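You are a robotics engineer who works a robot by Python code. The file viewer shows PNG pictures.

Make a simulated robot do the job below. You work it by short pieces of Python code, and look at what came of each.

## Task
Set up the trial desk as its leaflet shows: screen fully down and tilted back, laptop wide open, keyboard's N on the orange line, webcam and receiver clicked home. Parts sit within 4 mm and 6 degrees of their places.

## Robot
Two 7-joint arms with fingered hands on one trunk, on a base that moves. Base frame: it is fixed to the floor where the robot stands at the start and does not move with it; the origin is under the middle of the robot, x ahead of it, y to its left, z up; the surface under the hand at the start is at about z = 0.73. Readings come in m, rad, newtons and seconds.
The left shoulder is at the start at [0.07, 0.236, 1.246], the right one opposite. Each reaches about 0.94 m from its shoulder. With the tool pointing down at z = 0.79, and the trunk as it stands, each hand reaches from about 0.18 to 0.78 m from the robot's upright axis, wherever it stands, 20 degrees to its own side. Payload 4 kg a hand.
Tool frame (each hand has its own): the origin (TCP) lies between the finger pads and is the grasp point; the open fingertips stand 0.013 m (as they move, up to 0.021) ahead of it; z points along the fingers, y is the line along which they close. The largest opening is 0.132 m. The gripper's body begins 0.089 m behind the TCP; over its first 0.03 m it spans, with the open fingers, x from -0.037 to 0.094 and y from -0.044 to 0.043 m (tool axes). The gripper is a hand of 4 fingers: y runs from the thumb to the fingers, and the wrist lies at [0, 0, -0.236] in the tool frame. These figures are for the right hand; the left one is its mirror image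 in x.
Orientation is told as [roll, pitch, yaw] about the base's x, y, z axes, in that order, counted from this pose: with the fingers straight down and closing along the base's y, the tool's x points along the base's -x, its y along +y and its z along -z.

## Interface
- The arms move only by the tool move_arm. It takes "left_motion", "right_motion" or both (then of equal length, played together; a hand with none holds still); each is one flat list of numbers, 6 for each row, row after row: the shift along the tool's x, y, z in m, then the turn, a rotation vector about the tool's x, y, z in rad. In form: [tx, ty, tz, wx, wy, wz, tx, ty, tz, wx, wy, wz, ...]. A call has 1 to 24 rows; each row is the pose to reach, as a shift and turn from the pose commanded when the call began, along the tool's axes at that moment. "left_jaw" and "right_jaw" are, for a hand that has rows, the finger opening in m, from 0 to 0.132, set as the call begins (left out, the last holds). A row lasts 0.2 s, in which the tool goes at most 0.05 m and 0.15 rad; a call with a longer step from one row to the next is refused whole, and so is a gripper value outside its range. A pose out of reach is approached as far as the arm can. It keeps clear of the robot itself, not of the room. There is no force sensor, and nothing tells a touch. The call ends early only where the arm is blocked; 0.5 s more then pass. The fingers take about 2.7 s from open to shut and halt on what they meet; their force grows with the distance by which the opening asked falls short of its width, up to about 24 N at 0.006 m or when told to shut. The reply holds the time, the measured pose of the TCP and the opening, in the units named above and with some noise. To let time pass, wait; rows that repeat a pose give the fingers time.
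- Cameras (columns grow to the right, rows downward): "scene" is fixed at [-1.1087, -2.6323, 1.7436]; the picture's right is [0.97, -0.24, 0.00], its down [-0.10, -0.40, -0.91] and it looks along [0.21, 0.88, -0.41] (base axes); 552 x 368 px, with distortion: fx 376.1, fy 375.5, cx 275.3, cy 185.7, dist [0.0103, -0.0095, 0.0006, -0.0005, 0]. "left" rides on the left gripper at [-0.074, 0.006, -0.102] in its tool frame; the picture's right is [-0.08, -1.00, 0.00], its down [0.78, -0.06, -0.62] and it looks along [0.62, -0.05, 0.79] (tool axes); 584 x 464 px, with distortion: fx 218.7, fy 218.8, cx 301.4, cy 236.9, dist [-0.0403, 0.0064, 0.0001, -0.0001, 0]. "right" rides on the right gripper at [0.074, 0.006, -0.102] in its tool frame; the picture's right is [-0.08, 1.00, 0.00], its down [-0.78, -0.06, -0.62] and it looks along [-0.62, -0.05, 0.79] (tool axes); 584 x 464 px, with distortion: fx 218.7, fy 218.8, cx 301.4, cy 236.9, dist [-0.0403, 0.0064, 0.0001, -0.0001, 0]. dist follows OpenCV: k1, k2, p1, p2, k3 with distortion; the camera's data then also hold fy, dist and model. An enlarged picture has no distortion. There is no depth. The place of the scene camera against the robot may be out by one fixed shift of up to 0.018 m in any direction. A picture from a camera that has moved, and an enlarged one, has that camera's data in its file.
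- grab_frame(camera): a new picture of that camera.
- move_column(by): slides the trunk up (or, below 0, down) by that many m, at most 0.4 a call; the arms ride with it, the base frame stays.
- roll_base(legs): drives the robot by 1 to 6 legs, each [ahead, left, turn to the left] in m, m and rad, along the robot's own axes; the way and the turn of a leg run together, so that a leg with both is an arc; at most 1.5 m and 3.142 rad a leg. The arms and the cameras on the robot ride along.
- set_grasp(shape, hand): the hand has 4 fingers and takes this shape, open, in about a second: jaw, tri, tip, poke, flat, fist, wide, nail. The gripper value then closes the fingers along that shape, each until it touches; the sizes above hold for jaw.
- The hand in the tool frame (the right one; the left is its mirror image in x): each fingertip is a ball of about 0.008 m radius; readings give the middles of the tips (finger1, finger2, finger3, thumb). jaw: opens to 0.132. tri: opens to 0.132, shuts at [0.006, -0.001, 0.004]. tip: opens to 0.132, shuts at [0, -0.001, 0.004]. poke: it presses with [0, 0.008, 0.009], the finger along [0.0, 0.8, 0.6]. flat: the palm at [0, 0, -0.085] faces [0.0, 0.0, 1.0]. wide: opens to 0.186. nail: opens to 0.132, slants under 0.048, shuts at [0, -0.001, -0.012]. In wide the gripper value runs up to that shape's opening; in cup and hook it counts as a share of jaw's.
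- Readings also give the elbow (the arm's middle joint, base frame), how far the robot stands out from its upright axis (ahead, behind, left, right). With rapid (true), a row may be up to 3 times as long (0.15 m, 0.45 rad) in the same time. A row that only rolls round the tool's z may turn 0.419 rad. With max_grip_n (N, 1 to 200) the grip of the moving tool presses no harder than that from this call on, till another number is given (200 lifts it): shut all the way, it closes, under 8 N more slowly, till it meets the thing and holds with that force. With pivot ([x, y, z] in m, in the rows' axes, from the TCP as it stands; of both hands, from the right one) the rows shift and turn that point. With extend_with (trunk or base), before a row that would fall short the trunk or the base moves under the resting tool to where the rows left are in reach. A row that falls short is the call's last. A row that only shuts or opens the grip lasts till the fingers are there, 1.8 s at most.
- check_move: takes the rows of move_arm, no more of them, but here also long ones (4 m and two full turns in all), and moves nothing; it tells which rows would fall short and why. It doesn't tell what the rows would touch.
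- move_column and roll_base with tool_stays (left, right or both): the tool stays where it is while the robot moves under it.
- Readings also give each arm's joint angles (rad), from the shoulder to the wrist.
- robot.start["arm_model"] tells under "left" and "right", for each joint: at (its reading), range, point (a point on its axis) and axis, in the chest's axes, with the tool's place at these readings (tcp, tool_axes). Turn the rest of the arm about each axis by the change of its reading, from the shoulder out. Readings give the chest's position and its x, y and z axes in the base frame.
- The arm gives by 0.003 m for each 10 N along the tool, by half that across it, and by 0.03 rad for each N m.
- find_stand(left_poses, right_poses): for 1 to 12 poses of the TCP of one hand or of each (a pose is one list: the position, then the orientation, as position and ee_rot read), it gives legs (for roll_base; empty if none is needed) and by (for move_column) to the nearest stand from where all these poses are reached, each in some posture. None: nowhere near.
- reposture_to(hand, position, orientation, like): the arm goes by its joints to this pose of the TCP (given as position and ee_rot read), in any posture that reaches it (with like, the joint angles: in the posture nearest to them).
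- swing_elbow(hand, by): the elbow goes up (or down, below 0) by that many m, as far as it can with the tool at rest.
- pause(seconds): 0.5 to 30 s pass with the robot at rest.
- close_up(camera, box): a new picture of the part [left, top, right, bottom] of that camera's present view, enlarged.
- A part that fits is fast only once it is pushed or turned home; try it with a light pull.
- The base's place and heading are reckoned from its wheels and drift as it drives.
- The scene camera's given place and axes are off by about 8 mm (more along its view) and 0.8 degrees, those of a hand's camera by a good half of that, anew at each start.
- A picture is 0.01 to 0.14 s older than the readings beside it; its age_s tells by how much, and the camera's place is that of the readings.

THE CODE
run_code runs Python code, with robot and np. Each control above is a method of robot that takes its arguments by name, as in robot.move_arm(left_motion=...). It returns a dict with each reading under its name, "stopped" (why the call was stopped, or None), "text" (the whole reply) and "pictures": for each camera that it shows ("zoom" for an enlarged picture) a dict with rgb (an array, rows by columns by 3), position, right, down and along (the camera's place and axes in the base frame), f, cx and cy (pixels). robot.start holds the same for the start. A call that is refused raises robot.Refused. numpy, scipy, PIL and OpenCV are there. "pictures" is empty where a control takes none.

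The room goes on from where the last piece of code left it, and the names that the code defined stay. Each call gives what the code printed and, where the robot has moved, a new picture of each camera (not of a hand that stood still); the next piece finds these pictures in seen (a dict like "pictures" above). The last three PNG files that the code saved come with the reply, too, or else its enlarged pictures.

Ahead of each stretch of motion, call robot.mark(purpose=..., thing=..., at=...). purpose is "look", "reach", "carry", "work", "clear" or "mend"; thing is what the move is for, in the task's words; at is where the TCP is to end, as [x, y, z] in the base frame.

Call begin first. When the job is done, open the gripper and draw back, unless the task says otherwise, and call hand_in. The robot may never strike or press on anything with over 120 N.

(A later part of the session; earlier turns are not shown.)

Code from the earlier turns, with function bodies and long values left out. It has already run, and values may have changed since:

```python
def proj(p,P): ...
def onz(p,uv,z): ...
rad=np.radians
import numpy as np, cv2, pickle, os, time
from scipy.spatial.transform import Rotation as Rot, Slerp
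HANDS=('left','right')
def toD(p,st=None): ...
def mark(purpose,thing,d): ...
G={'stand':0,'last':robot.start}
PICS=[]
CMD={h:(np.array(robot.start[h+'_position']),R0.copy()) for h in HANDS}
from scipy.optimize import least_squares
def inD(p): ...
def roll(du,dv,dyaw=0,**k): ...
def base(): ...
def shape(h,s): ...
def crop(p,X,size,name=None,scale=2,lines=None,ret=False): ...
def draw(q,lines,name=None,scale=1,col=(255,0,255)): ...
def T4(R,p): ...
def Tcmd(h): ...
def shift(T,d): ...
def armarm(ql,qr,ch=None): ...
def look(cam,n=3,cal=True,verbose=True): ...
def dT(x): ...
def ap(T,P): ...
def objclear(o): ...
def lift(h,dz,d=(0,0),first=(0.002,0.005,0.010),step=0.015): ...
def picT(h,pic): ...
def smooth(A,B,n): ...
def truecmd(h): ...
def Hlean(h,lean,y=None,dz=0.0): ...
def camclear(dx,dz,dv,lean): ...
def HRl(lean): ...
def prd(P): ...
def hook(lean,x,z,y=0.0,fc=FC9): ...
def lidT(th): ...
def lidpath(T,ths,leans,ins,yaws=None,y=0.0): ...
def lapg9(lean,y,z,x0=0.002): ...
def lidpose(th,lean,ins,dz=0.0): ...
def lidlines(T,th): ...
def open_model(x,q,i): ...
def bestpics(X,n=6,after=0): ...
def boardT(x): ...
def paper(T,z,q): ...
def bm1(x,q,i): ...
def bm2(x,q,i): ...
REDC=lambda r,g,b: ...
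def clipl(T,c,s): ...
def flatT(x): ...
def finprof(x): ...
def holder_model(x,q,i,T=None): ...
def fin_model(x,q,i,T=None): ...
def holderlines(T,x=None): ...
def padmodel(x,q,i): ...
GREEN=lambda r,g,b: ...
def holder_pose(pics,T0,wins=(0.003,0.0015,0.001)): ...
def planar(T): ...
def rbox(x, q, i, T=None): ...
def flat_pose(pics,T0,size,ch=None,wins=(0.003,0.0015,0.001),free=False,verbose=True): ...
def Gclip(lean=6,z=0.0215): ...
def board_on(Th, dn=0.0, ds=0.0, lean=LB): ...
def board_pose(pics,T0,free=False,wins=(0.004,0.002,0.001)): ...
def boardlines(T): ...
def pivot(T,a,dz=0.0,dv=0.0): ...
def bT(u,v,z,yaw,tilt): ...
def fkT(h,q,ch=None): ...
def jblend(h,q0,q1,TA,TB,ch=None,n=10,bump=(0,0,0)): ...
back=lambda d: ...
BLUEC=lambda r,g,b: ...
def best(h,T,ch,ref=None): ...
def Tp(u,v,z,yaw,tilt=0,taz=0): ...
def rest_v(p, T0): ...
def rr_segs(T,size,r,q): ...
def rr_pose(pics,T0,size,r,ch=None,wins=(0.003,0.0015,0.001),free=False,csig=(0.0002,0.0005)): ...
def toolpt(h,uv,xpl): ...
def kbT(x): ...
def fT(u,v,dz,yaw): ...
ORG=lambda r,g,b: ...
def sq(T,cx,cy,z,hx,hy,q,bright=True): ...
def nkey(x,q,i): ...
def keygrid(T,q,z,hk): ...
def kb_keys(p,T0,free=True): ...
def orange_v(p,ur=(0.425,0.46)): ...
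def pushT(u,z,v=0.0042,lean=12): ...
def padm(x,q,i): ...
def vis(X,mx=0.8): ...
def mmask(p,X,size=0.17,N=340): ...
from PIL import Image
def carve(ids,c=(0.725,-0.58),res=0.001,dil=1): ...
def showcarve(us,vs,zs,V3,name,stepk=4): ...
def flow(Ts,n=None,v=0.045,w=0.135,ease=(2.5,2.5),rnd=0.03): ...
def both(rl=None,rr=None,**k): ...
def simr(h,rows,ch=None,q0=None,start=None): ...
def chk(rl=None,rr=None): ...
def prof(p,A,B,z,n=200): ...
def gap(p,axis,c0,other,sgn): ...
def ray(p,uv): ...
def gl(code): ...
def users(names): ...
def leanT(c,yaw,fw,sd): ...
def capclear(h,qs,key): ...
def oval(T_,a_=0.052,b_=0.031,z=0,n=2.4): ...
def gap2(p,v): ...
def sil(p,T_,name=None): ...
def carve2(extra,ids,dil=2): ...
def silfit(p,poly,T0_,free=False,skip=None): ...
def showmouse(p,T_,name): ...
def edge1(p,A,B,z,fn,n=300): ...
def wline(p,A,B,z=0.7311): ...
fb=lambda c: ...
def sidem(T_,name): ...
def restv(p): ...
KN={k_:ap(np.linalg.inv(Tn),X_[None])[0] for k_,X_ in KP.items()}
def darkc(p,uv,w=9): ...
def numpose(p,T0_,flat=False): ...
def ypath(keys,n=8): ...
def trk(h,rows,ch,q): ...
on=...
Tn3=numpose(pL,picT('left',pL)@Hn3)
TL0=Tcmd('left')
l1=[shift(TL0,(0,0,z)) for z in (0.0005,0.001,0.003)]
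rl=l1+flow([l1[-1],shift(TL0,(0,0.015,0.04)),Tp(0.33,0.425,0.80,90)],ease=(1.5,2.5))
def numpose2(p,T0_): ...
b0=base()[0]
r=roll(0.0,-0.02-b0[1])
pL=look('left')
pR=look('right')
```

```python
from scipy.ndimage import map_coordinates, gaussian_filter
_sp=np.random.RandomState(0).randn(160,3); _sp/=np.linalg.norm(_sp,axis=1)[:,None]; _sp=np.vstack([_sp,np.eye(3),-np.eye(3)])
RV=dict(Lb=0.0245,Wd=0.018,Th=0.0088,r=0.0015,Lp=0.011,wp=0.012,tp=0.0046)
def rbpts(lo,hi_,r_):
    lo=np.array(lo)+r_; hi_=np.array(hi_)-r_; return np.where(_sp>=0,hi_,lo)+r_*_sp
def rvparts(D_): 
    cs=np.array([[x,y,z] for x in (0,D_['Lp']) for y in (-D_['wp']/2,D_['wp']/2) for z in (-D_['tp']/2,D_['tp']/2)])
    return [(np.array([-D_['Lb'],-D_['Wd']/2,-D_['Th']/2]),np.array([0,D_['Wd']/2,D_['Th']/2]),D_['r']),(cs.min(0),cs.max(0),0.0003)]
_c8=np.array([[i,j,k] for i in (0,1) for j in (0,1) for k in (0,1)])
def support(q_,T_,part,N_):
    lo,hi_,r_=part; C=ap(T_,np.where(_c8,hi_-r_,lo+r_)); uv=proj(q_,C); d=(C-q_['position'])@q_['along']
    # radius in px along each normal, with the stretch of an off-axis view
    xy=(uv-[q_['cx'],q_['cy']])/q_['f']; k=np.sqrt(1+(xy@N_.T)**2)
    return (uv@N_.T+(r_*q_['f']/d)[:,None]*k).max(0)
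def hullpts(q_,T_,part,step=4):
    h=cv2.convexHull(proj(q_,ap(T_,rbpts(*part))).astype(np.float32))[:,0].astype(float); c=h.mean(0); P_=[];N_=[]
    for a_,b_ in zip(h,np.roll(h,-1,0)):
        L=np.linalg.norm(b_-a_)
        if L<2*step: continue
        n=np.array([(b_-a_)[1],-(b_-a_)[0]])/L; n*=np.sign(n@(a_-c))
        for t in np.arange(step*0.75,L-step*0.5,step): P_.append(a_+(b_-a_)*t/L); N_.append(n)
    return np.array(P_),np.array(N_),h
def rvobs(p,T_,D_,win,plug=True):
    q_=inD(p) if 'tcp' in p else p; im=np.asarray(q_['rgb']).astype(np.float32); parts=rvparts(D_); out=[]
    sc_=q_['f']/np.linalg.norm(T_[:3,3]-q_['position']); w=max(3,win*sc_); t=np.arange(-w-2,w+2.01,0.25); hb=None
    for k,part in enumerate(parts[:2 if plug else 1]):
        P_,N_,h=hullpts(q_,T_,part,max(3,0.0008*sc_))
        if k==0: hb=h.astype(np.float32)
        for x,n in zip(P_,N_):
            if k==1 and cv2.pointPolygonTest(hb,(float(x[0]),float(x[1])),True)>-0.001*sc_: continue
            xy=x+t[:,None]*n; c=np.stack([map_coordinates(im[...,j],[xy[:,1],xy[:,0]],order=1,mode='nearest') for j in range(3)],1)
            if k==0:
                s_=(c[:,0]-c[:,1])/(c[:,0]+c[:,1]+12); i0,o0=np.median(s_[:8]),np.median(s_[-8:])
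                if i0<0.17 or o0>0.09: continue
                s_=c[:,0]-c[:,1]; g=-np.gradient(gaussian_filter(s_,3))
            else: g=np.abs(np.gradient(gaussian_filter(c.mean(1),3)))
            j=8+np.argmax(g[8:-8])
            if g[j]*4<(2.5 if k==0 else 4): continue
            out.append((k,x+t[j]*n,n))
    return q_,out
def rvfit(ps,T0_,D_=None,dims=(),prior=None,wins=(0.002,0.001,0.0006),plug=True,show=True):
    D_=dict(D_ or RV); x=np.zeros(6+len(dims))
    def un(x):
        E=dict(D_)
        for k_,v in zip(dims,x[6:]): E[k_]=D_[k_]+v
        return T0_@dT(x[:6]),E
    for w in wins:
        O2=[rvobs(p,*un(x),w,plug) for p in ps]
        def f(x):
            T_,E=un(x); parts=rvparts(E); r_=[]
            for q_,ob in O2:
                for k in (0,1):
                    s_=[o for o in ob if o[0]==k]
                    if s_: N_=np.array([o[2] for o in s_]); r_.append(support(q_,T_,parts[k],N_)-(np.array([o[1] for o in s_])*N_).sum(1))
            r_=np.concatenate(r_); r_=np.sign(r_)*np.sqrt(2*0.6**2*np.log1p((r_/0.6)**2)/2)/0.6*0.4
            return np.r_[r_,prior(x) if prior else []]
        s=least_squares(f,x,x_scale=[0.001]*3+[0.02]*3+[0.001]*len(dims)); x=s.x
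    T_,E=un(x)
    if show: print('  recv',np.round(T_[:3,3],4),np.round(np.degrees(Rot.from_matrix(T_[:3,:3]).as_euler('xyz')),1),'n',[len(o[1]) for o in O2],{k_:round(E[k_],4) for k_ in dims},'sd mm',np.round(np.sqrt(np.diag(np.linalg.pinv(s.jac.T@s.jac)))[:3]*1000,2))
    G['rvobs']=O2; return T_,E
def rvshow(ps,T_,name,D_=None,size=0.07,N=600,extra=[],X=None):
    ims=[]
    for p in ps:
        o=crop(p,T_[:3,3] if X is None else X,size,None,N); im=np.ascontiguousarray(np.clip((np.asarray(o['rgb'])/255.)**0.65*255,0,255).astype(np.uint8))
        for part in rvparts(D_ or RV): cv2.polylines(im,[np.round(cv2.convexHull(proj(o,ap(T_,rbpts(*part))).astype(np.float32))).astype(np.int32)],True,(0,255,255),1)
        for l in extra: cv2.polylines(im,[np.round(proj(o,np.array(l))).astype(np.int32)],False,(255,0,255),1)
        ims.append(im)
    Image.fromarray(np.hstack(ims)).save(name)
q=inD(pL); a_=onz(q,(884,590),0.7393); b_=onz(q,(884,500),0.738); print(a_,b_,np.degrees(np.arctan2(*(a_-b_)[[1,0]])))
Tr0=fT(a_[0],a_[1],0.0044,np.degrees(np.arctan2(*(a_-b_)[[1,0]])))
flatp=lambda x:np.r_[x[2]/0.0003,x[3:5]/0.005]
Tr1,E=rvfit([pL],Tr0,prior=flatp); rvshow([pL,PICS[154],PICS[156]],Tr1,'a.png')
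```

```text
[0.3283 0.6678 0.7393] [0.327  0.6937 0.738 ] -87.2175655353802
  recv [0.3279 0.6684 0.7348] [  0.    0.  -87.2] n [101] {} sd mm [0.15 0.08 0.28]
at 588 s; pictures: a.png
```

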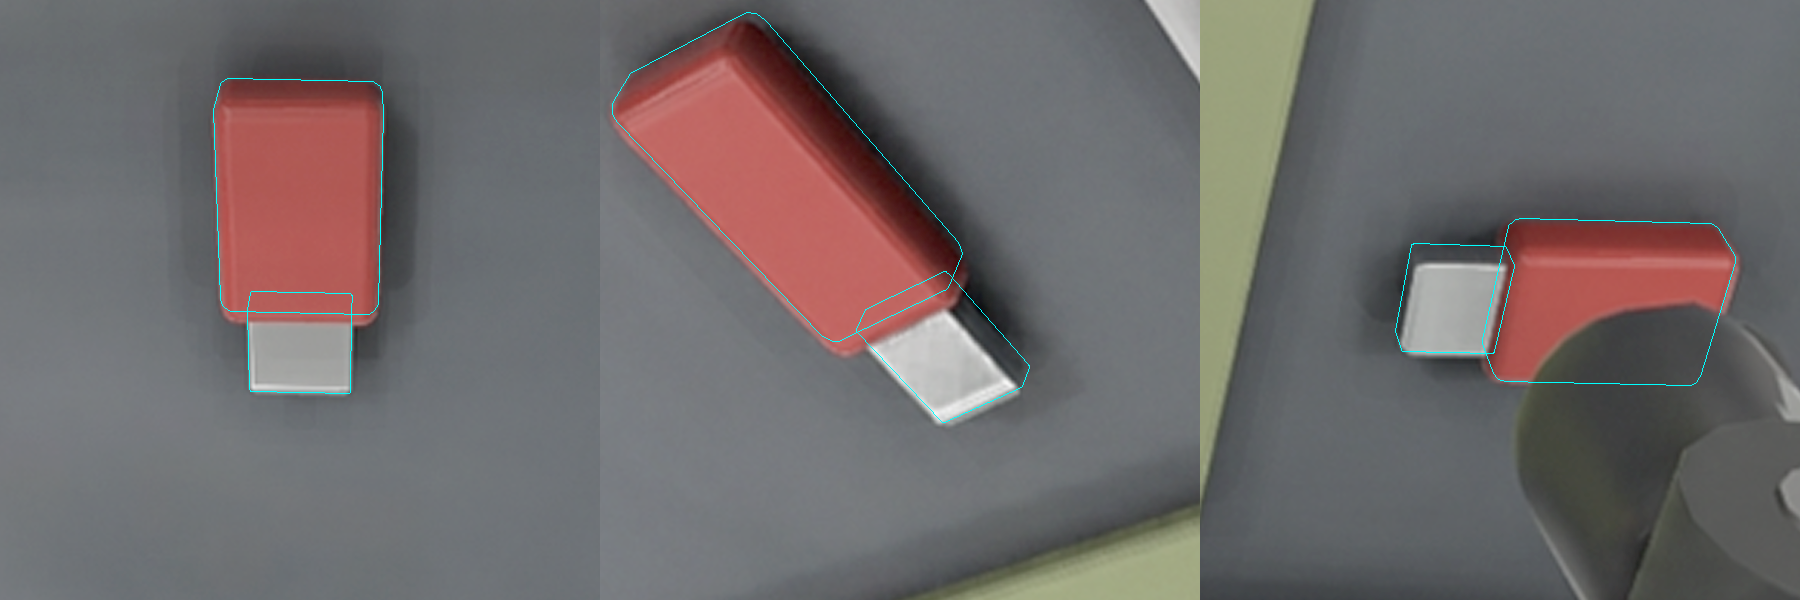

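```python
D0=dict(RV,Lb=0.026,Lp=0.010,Th=0.009); T0r=Tr1@dT(np.array([0.0012,0,0.0001,0,0,0]))
for p in (pL,PICS[156],PICS[154]):
    T_,E=rvfit([p],T0r,D0,dims=('Lb','Lp','Wd','wp'),prior=lambda x:np.r_[x[2]/0.0003,x[3:5]/0.005,x[6:]/0.002])
Tr1,E=rvfit([pL],T0r,D0,dims=('Lb','Lp','Wd','wp'),prior=lambda x:np.r_[x[2]/0.0003,x[3:5]/0.005,x[6:]/0.002]); rvshow([pL,PICS[154],PICS[156]],Tr1,'a.png',E)
print(np.round(picT('left',pL)[:3,3],4),np.round(Tcmd('left')[:3,3],4),np.round(toD(G['last']['left_position']),4))
```

```text
recv [0.328  0.6673 0.7349] [  0.   0. -87.] n [113] {'Lb': np.float64(0.0255), 'Lp': np.float64(0.0098), 'Wd': np.float64(0.0177), 'wp': np.float64(0.012)} sd mm [0.2  0.12 0.3 ]
  recv [0.328  0.6695 0.7349] [  0.    0.  -86.8] n [60] {'Lb': np.float64(0.0237), 'Lp': np.float64(0.0113), 'Wd': np.float64(0.0175), 'wp': np.float64(0.0123)} sd mm [0.28 0.26 0.3 ]
  recv [0.3275 0.6671 0.7349] [  0.    0.  -86.3] n [119] {'Lb': np.float64(0.0256), 'Lp': np.float64(0.0095), 'Wd': np.float64(0.0175), 'wp': np.float64(0.0119)} sd mm [0.18 0.24 0.3 ]
  recv [0.328  0.6673 0.7349] [  0.   0. -87.] n [113] {'Lb': np.float64(0.0255), 'Lp': np.float64(0.0098), 'Wd': np.float64(0.0177), 'wp': np.float64(0.012)} sd mm [0.2  0.12 0.3 ]
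[0.3313 0.677  0.8001] [0.3325 0.6781 0.8   ] [0.3328 0.6779 0.7989]
at 588 s; pictures: a.png
```

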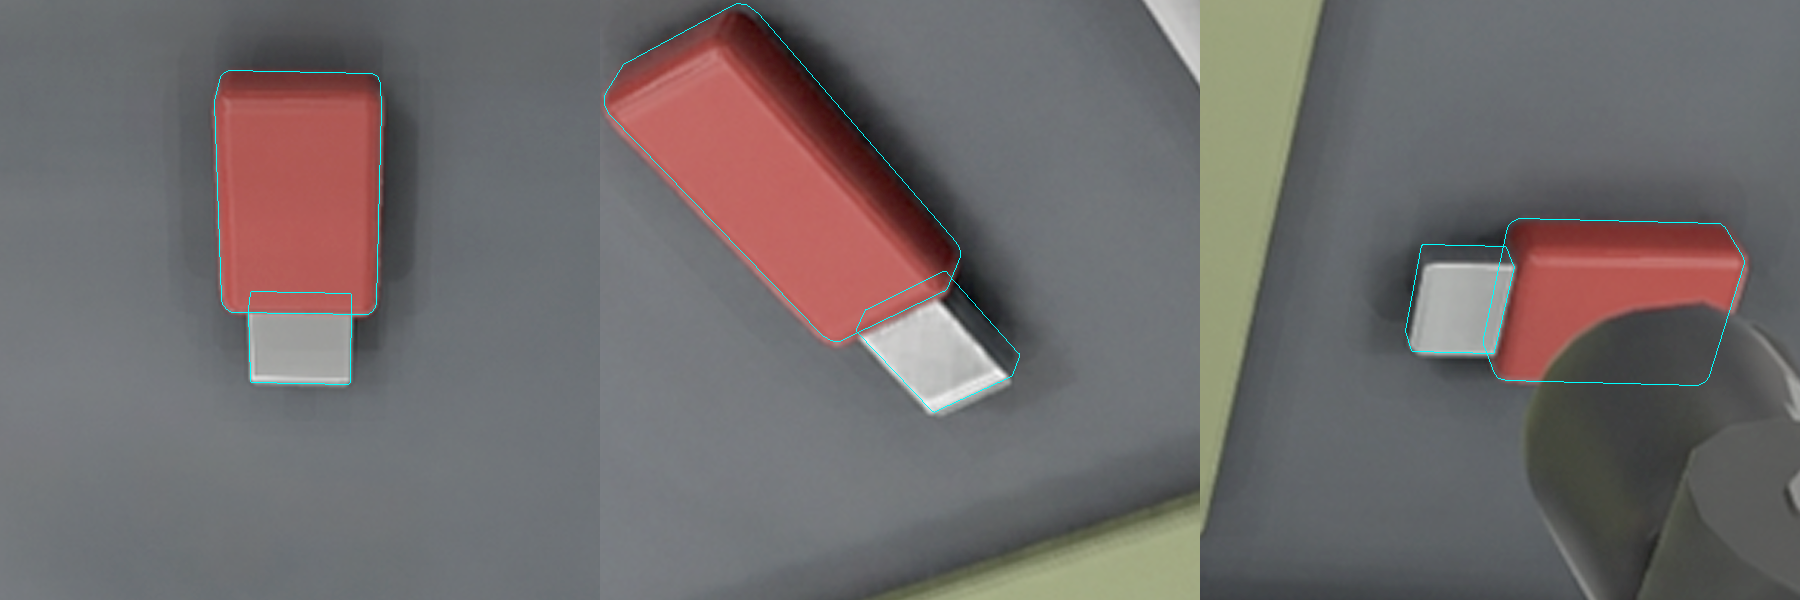

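```python
RV=dict(Lb=0.0258,Wd=0.018,Th=0.009,r=0.0018,Lp=0.0098,wp=0.012,tp=0.0045)
Tr1,_=rvfit([pL],Tr1,prior=flatp)
def nailpose(Tr,z):
    c=ap(Tr,np.array([[-0.0075,0,0]]))[0]; yaw=np.degrees(np.arctan2(Tr[1,0],Tr[0,0]))+180
    T_=Tp(c[0],c[1],z,yaw); return T_@dT(np.array([0,0.0018,0,0,0,0]))
Tg=nailpose(Tr1,0.750); Tg=Tg@np.linalg.inv(picT('left',pL))@Tcmd('left'); print(np.round(Tg,4))
rl=smooth(Tcmd('left'),Tg,10)
mark('reach','receiver',(Tg[0,3],Tg[1,3],0.7305))
r=both(rl,None,lj=0.029); pL=look('left'); print(np.round(G['last']['left_fingertips'],4))
Tr2,_=rvfit([pL],Tr1,prior=flatp); print(np.round(np.linalg.inv(picT('left',pL))@Tr2,4))
rvshow([pL],Tr2,'a.png',size=0.12,N=1000)
```

```text
recv [0.328  0.6671 0.7347] [  0.   0. -87.] n [112] {} sd mm [0.14 0.12 0.28]
[[ 0.0521 -0.9986  0.0024  0.3269]
 [-0.9986 -0.0521  0.0019  0.6757]
 [-0.0018 -0.0025 -1.      0.7499]
 [ 0.      0.      0.      1.    ]]
left t=590.2 desk=[0.3288 0.676  0.7498] err_mm=[ 1.8  0.8 -0.1] err_mrad=[-3.  4. -2.] grip=0.0321 j=[ 1.24  1.53 -2.1   1.29 -0.72  0.2  -1.66] elbow=[0.16 0.56 1.26]
pic 232 left n 8 ['standv1'] e [-0.   0.4  0.2  0.  -0.   0. ] stand [252.2  -1.3  11.7] z 0.7311
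[[-0.023   0.1031 -0.0122]
 [-0.0003  0.0233 -0.0109]
 [ 0.0231  0.1032 -0.0124]
 [ 0.     -0.0256 -0.0117]]
  recv [0.3286 0.6674 0.7346] [ -0.   -0.1 -86.8] n [120] {} sd mm [0.17 0.07 0.26]
[[ 1.     -0.0035 -0.001   0.0077]
 [-0.0035 -1.      0.0032 -0.0009]
 [-0.001  -0.0032 -1.      0.0158]
 [ 0.      0.      0.      1.    ]]
at 590 s; pictures: scene, left, z.png, a.png
```

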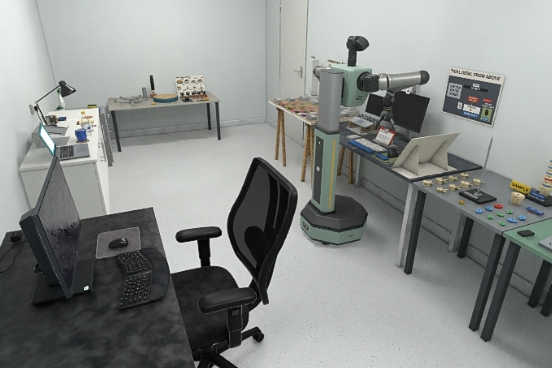

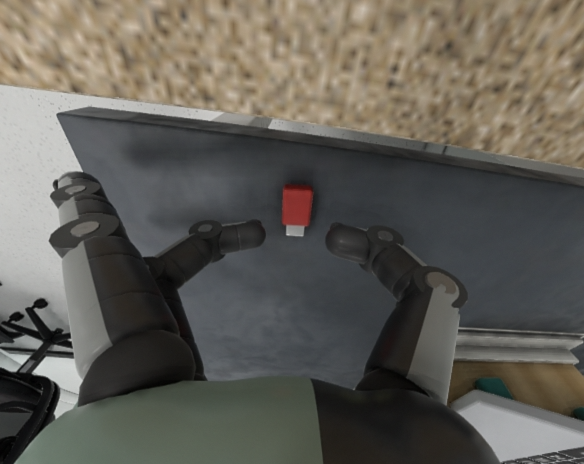

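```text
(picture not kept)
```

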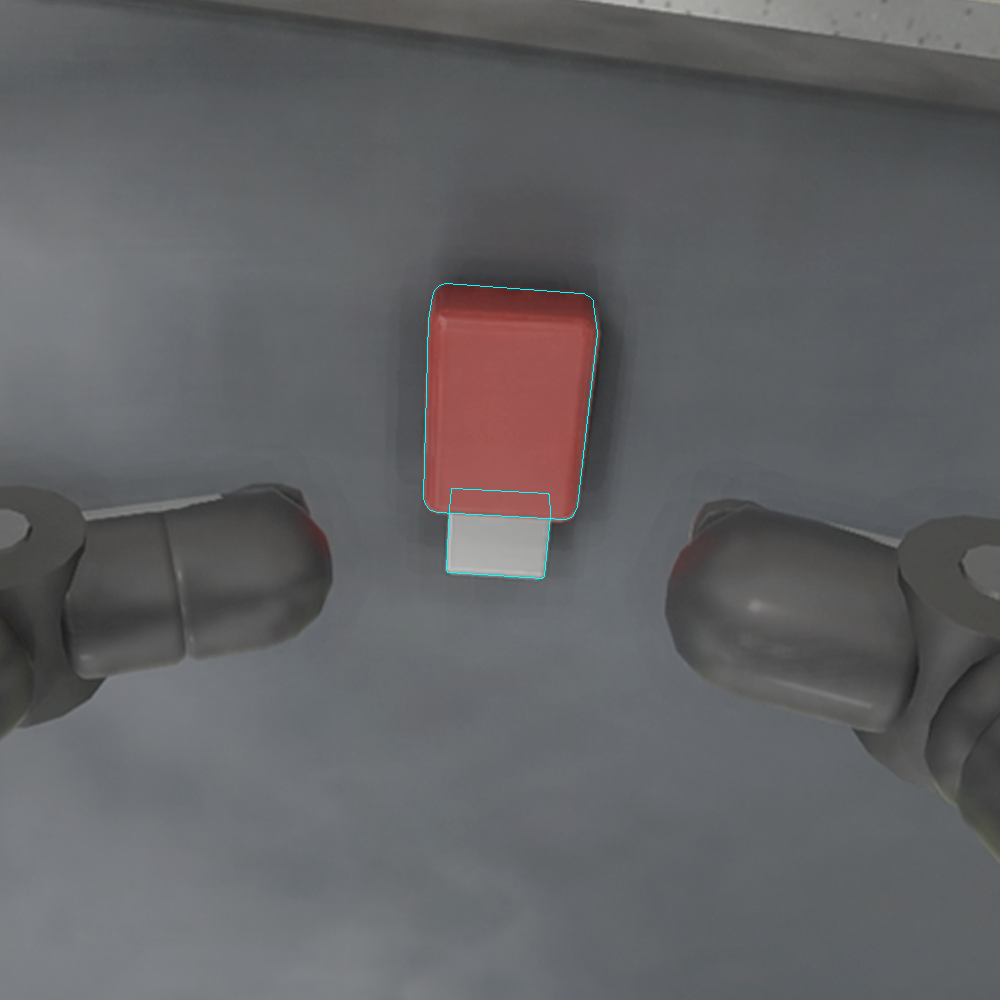

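```python
TL0=Tcmd('left'); dz=0.7297-TL0[2,3]
rl=[shift(TL0,(0.0003*t,0,dz*t)) for t in (0.3,0.65,0.9,1.0)]
r=both(rl,None)
r=both([Tcmd('left')]*4,None,lj=0.0,force=5)
pL=look('left'); print(np.round(G['last']['left_fingertips'],4))
Tr3,_=rvfit([pL],Tr2,prior=lambda x:np.r_[x[2]/0.001,x[3:5]/0.05]); print(np.round(np.linalg.inv(picT('left',pL))@Tr3,4))
rvshow([pL],Tr3,'a.png',size=0.08,N=1000)
```

```text
left t=591.3 desk=[0.3279 0.6757 0.73  ] err_mm=[0.7 0.3 0.3] err_mrad=[-3.  4. -2.] grip=0.0312 j=[ 1.18  1.48 -2.13  1.25 -0.64  0.22 -1.62] elbow=[0.17 0.56 1.26]
left t=593.6 desk=[0.3256 0.6753 0.7311] err_mm=[-1.4 -0.7  1.4] err_mrad=[-4. 15. -0.] grip=0.0125 j=[ 1.18  1.48 -2.12  1.24 -0.66  0.23 -1.62] elbow=[0.17 0.56 1.25]
pic 233 left n 8 ['standv1'] e [-0.5 -0.1 -0.1  0.  -0.3  0.6] stand [252.2  -1.3  11.9] z 0.7311
[[-0.0233  0.0932 -0.0046]
 [ 0.0004  0.0119 -0.0113]
 [ 0.0229  0.0926 -0.0043]
 [-0.0005 -0.0177 -0.0123]]
  recv [0.3266 0.667  0.7349] [  0.1  -1.1 -86.7] n [95] {} sd mm [0.5  0.13 0.69]
[[ 0.9998 -0.0042 -0.0202  0.0088]
 [-0.0038 -0.9998  0.0179 -0.0019]
 [-0.0202 -0.0178 -0.9996 -0.0027]
 [ 0.      0.      0.      1.    ]]
at 594 s; pictures: scene, left, z.png, a.png
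```

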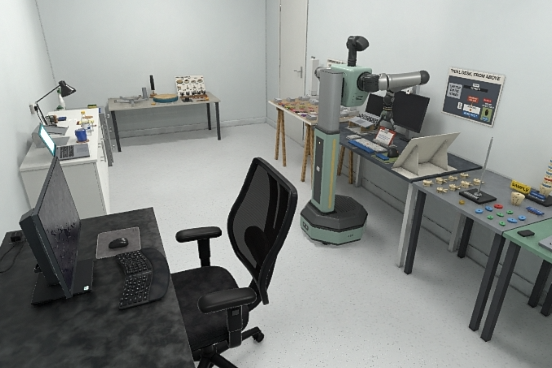

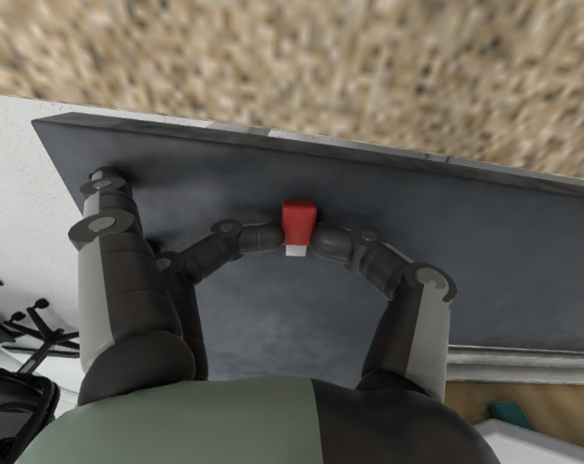

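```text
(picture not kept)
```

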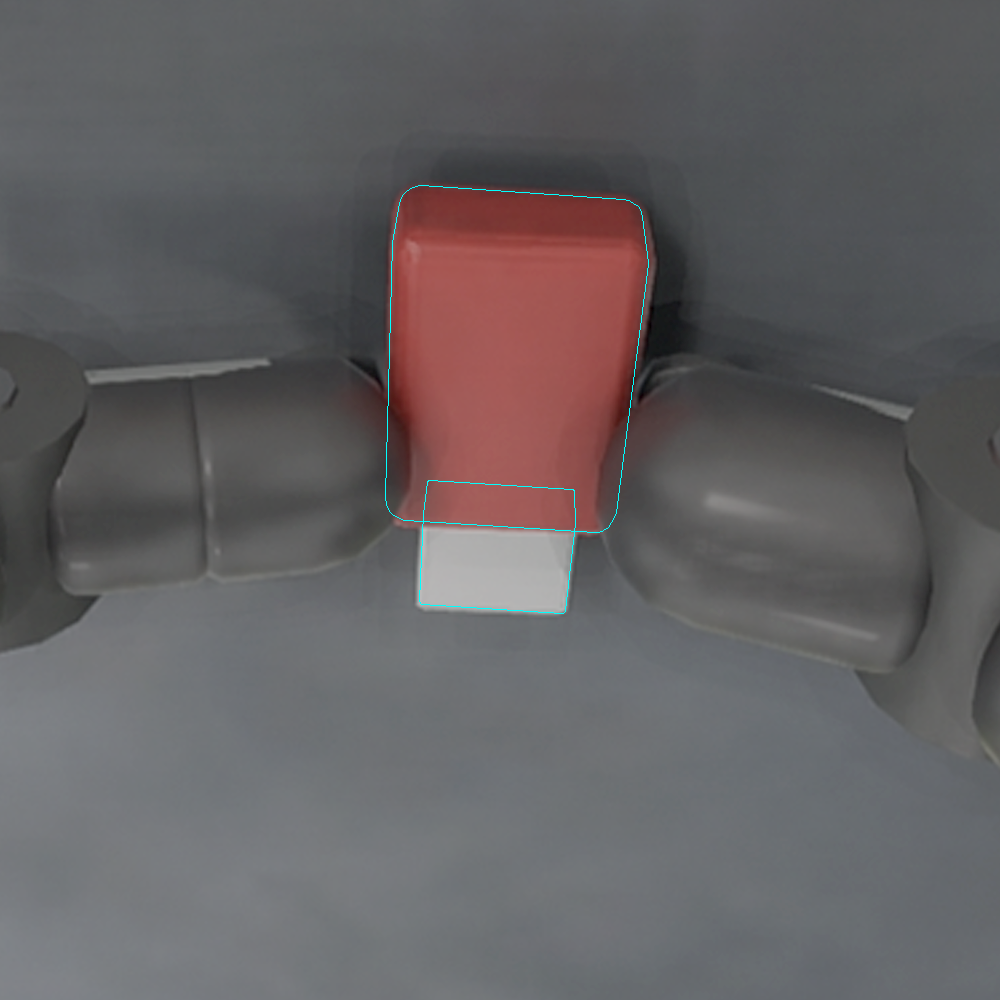

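```python
shape('right','tip')
mark('carry','receiver',(0.40,0.08,0.88))
r=both(lift('left',0.032,first=(0.003,0.008),step=0.008),None)
pL=look('left'); print(np.round(G['last']['left_fingertips'],4))
Hr0=np.linalg.inv(picT('left',PICS[233]))@Tr3
Tr4,_=rvfit([pL],picT('left',pL)@Hr0,prior=lambda x:np.r_[x[2]/0.001,x[3:5]/0.1]); Hr1=np.linalg.inv(picT('left',pL))@Tr4; print(np.round(Hr1,4))
rvshow([pL],Tr4,'a.png',size=0.08,N=1000)
```

```text
tip 0.1313 [[0.0236, 0.0985, -0.009], [-0.0006, 0.0739, 0.0048], [-0.0224, 0.0957, -0.0053], [0.0006, -0.0753, 0.003]]
left t=596.0 desk=[0.3265 0.6756 0.7612] err_mm=[-0.6 -0.  -0.5] err_mrad=[-0.  5. -2.] grip=0.0124 j=[ 1.24  1.56 -2.06  1.32 -0.77  0.18 -1.68] elbow=[0.15 0.56 1.27]
pic 234 left n 11 ['standu0', 'standv1'] e [-0.4  1.   0.2 -0.2 -0.5  0.5] stand [252.   -1.3  12.2] z 0.7311
[[-0.0236  0.0872 -0.0003]
 [-0.0006  0.0115 -0.0105]
 [ 0.0239  0.0816  0.0011]
 [ 0.0002 -0.0174 -0.013 ]]
  recv [0.3286 0.6664 0.7651] [ -0.5  -0.8 -87.1] n [96] {} sd mm [0.35 0.09 0.46]
[[ 0.9999  0.0007 -0.0155  0.0082]
 [ 0.0007 -1.     -0.0047 -0.0018]
 [-0.0155  0.0047 -0.9999 -0.0034]
 [ 0.      0.      0.      1.    ]]
at 596 s; pictures: scene, left, z.png, a.png
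```

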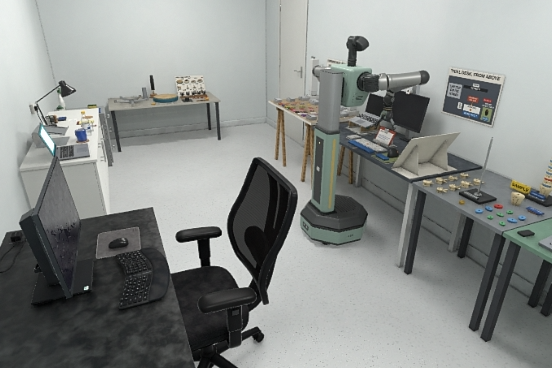

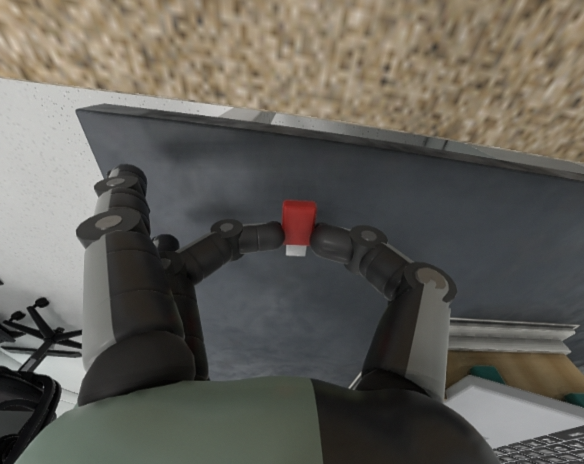

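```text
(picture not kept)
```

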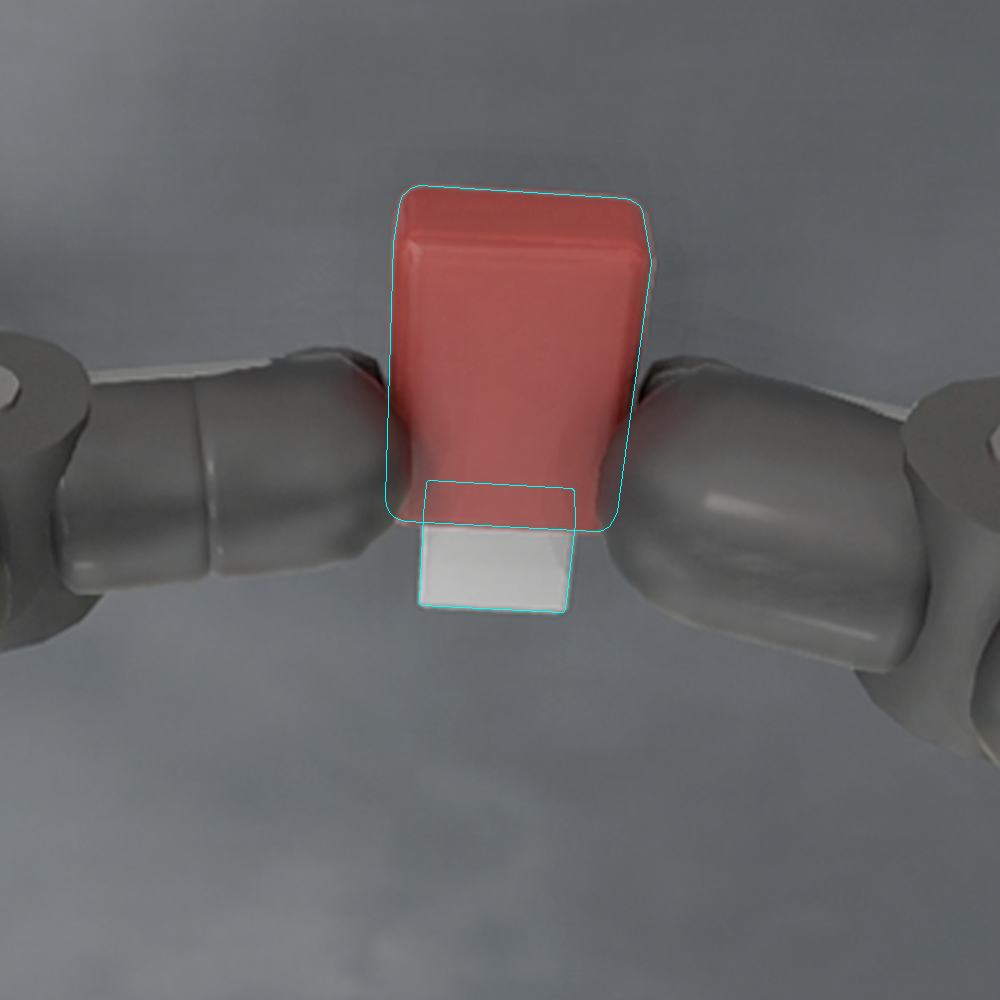

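```python
TLo=Tp(0.38,0.085,0.89,270,70,-90); Tro=TLo@Hr1
def Rgrasp(Tr,back=0.0203,tl=0):
    # receiver z is its top face's normal (toward the left palm); the right thumb goes on that face
    Rr=Tr[:3,:3]; zR=Rr[:,0]; yR=-Rr[:,2]; T_=T4(np.c_[np.cross(yR,zR),yR,zR],Tr[:3,3]-back*zR)
    return T_@dT(np.array([0,0,0,rad(-tl),0,0]))@dT(np.array([0,0.0005,-0.0045,0,0,0]))
TRg=Rgrasp(Tro); TRp=TRg@dT(np.array([0,0.012,-0.035,0,0,0])); print(np.round(TRg,3))
TL0=Tcmd('left'); TR0=Tcmd('right')
def ysm(keys):
    return [Tp(*keys[0])]+ypath(keys,n=6)
kl=ysm([(*TL0[:3,3],93,0,0),(0.325,0.645,0.83,117,6,-90),(0.34,0.42,0.90,190,32,-90),(0.38,0.085,0.89,270,70,-90)]); kl[0]=TL0
kr=ysm([(*TR0[:3,3],35,0,0),(0.39,-0.06,0.925,120,9,90),(*TRp[:3,3],180,20,90)]); kr[0]=TR0; kr[-1]=TRp
rl=flow(kl,v=0.047,w=0.148,ease=(1.5,2)); rr=flow(kr,n=len(rl),w=0.14)
ql=simr('left',rl); qr=simr('right',rr); print([armarm(a_,b_)[0] for a_,b_ in zip(ql,qr)][-8:])
def steps(h,rows):
    Ts_=[Tcmd(h)]+rows; return round(max(np.linalg.norm(b_[:3,3]-a_[:3,3]) for a_,b_ in zip(Ts_[:-1],Ts_[1:])),4),round(max(np.linalg.norm(Rot.from_matrix(a_[:3,:3].T@b_[:3,:3]).as_rotvec()) for a_,b_ in zip(Ts_[:-1],Ts_[1:])),4)
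print(steps('left',rl),steps('right',rr))
fl=np.array([[x,0.11,-0.02] for x in (-0.03,0.03)]+[[x,0.095,0.01] for x in (-0.03,0.03)]+[[0,0,0.005]]); print(objclear(np.array([ap(T_,fl) for T_ in rl])))
if len(rl)<=24: chk(rl,rr)
```

```text
[[ 1.     0.005  0.001  0.378]
 [ 0.004 -0.934  0.357  0.082]
 [ 0.002 -0.357 -0.934  0.906]
 [ 0.     0.     0.     1.   ]]
left rows 25 worst 0.0000 margin 0.44 [ 0.24  1.2  -0.94  2.02 -0.52  0.48  2.05] elbow [0.17 0.53 1.15]
  clearance {'desk': (0.119, 'cam')}
right rows 25 worst 0.0000 margin 0.25 [ 1.57  0.26 -1.79  2.16 -1.03 -0.23 -1.33] elbow [ 0.46 -0.32  1.28]
  clearance {}
[0.288, 0.252, 0.218, 0.182, 0.146, 0.114, 0.093, 0.086]
(np.float64(0.0313), np.float64(0.1432)) (np.float64(0.0128), np.float64(0.1141))
{'screen': 0.153, 'column': 0.262, 'leaflet': 0.569, 'laptop': 0.133, 'numpad': 0.425, 'holder': 0.071, 'board': 0.047, 'stand': 0.149}
at 596 s; pictures: none, as the robot has not moved
```

```python
rl=flow(kl,v=0.047,w=0.1495,ease=(1.2,1.8)); rr=flow(kr,n=len(rl),w=0.14); print(len(rl),steps('left',rl),steps('right',rr))
assert len(rl)==24 and steps('left',rl)[1]<0.1497
chk(rl,rr)
mark('carry','receiver',TLo[:3,3])
r=both(rl,rr,rj=0.03)
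pL=look('left'); pR=look('right'); print(np.round(G['last']['left_fingertips'],4)); print(np.round(G['last']['right_fingertips'],4))
Image.fromarray(np.clip((pL['rgb']/255.)**0.7*255,0,255).astype(np.uint8)).save('a.png'); Image.fromarray(np.clip((pR['rgb']/255.)**0.7*255,0,255).astype(np.uint8)).save('b.png')
```

```text
24 (np.float64(0.0323), np.float64(0.148)) (np.float64(0.0133), np.float64(0.1194))
every row is in reach
left fingertips at the last pose, as now bent (base frame): [[0.432, 0.203, 0.911], [0.355, 0.202, 0.894], [0.423, 0.217, 0.868], [0.325, 0.197, 0.894]]
right fingertips at the last pose, as now bent (base frame): [[0.398, 0.073, 0.909], [0.368, 0.098, 0.904], [0.353, 0.062, 0.909], [0.333, 0.232, 0.958]]
left t=601.1 desk=[0.3818 0.0848 0.8893] err_mm=[ 1.8  0.2 -0.7] err_mrad=[ 1.  3. -5.] grip=0.0124 j=[ 1.11  1.23 -2.05  2.04 -0.07  0.52  2.21] elbow=[0.24 0.53 1.22]
right t=601.1 desk=[0.3785 0.0577 0.9353] err_mm=[ 0.3 -0.2  0.4] err_mrad=[-1. -1. -2.] grip=0.0296 j=[ 1.77  0.19 -2.    2.19 -0.8  -0.18 -1.25] elbow=[ 0.46 -0.3   1.35]
pic 235 left n 15 ['holdu0', 'padu1'] e [-0.1 -0.7 -0.2  0.6  0.   0.3] stand [252.   -1.6  12.2] z 0.7311
pic 236 right n 26 ['holdu0', 'orange', 'standu0'] e [ 0.7  0.6 -0.1 -0.6  0.6 -0. ] stand [252.   -1.3  11.9] z 0.7310
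[[-0.0236  0.0872 -0.0003]
 [-0.0006  0.0115 -0.0105]
 [ 0.0239  0.0816  0.0011]
 [ 0.0002 -0.0174 -0.013 ]]
[[ 0.0233  0.1013 -0.0103]
 [ 0.0001  0.0225  0.0053]
 [-0.0227  0.103  -0.0124]
 [-0.0004 -0.0247  0.003 ]]
at 601 s; pictures: scene, right, left, z.png, a.png, b.png
```

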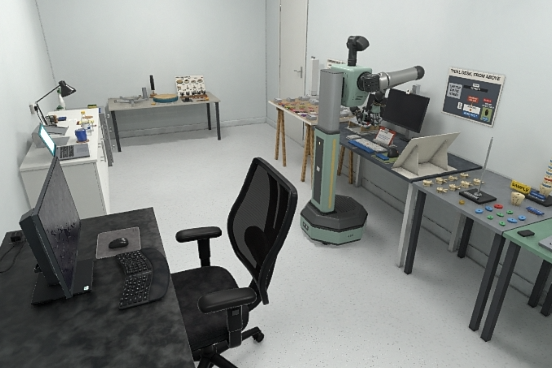

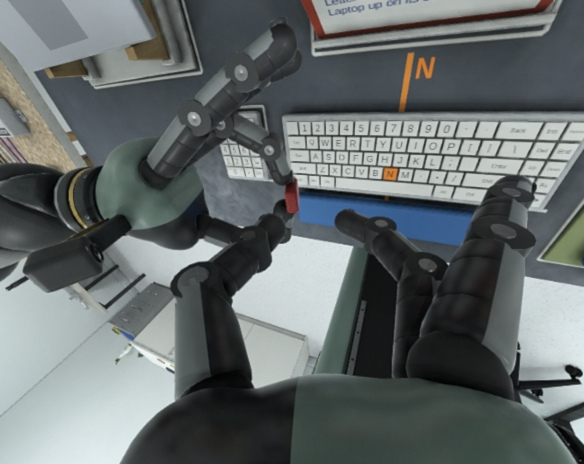

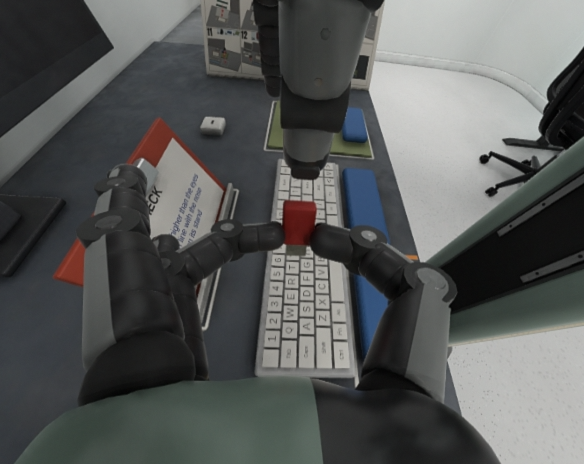

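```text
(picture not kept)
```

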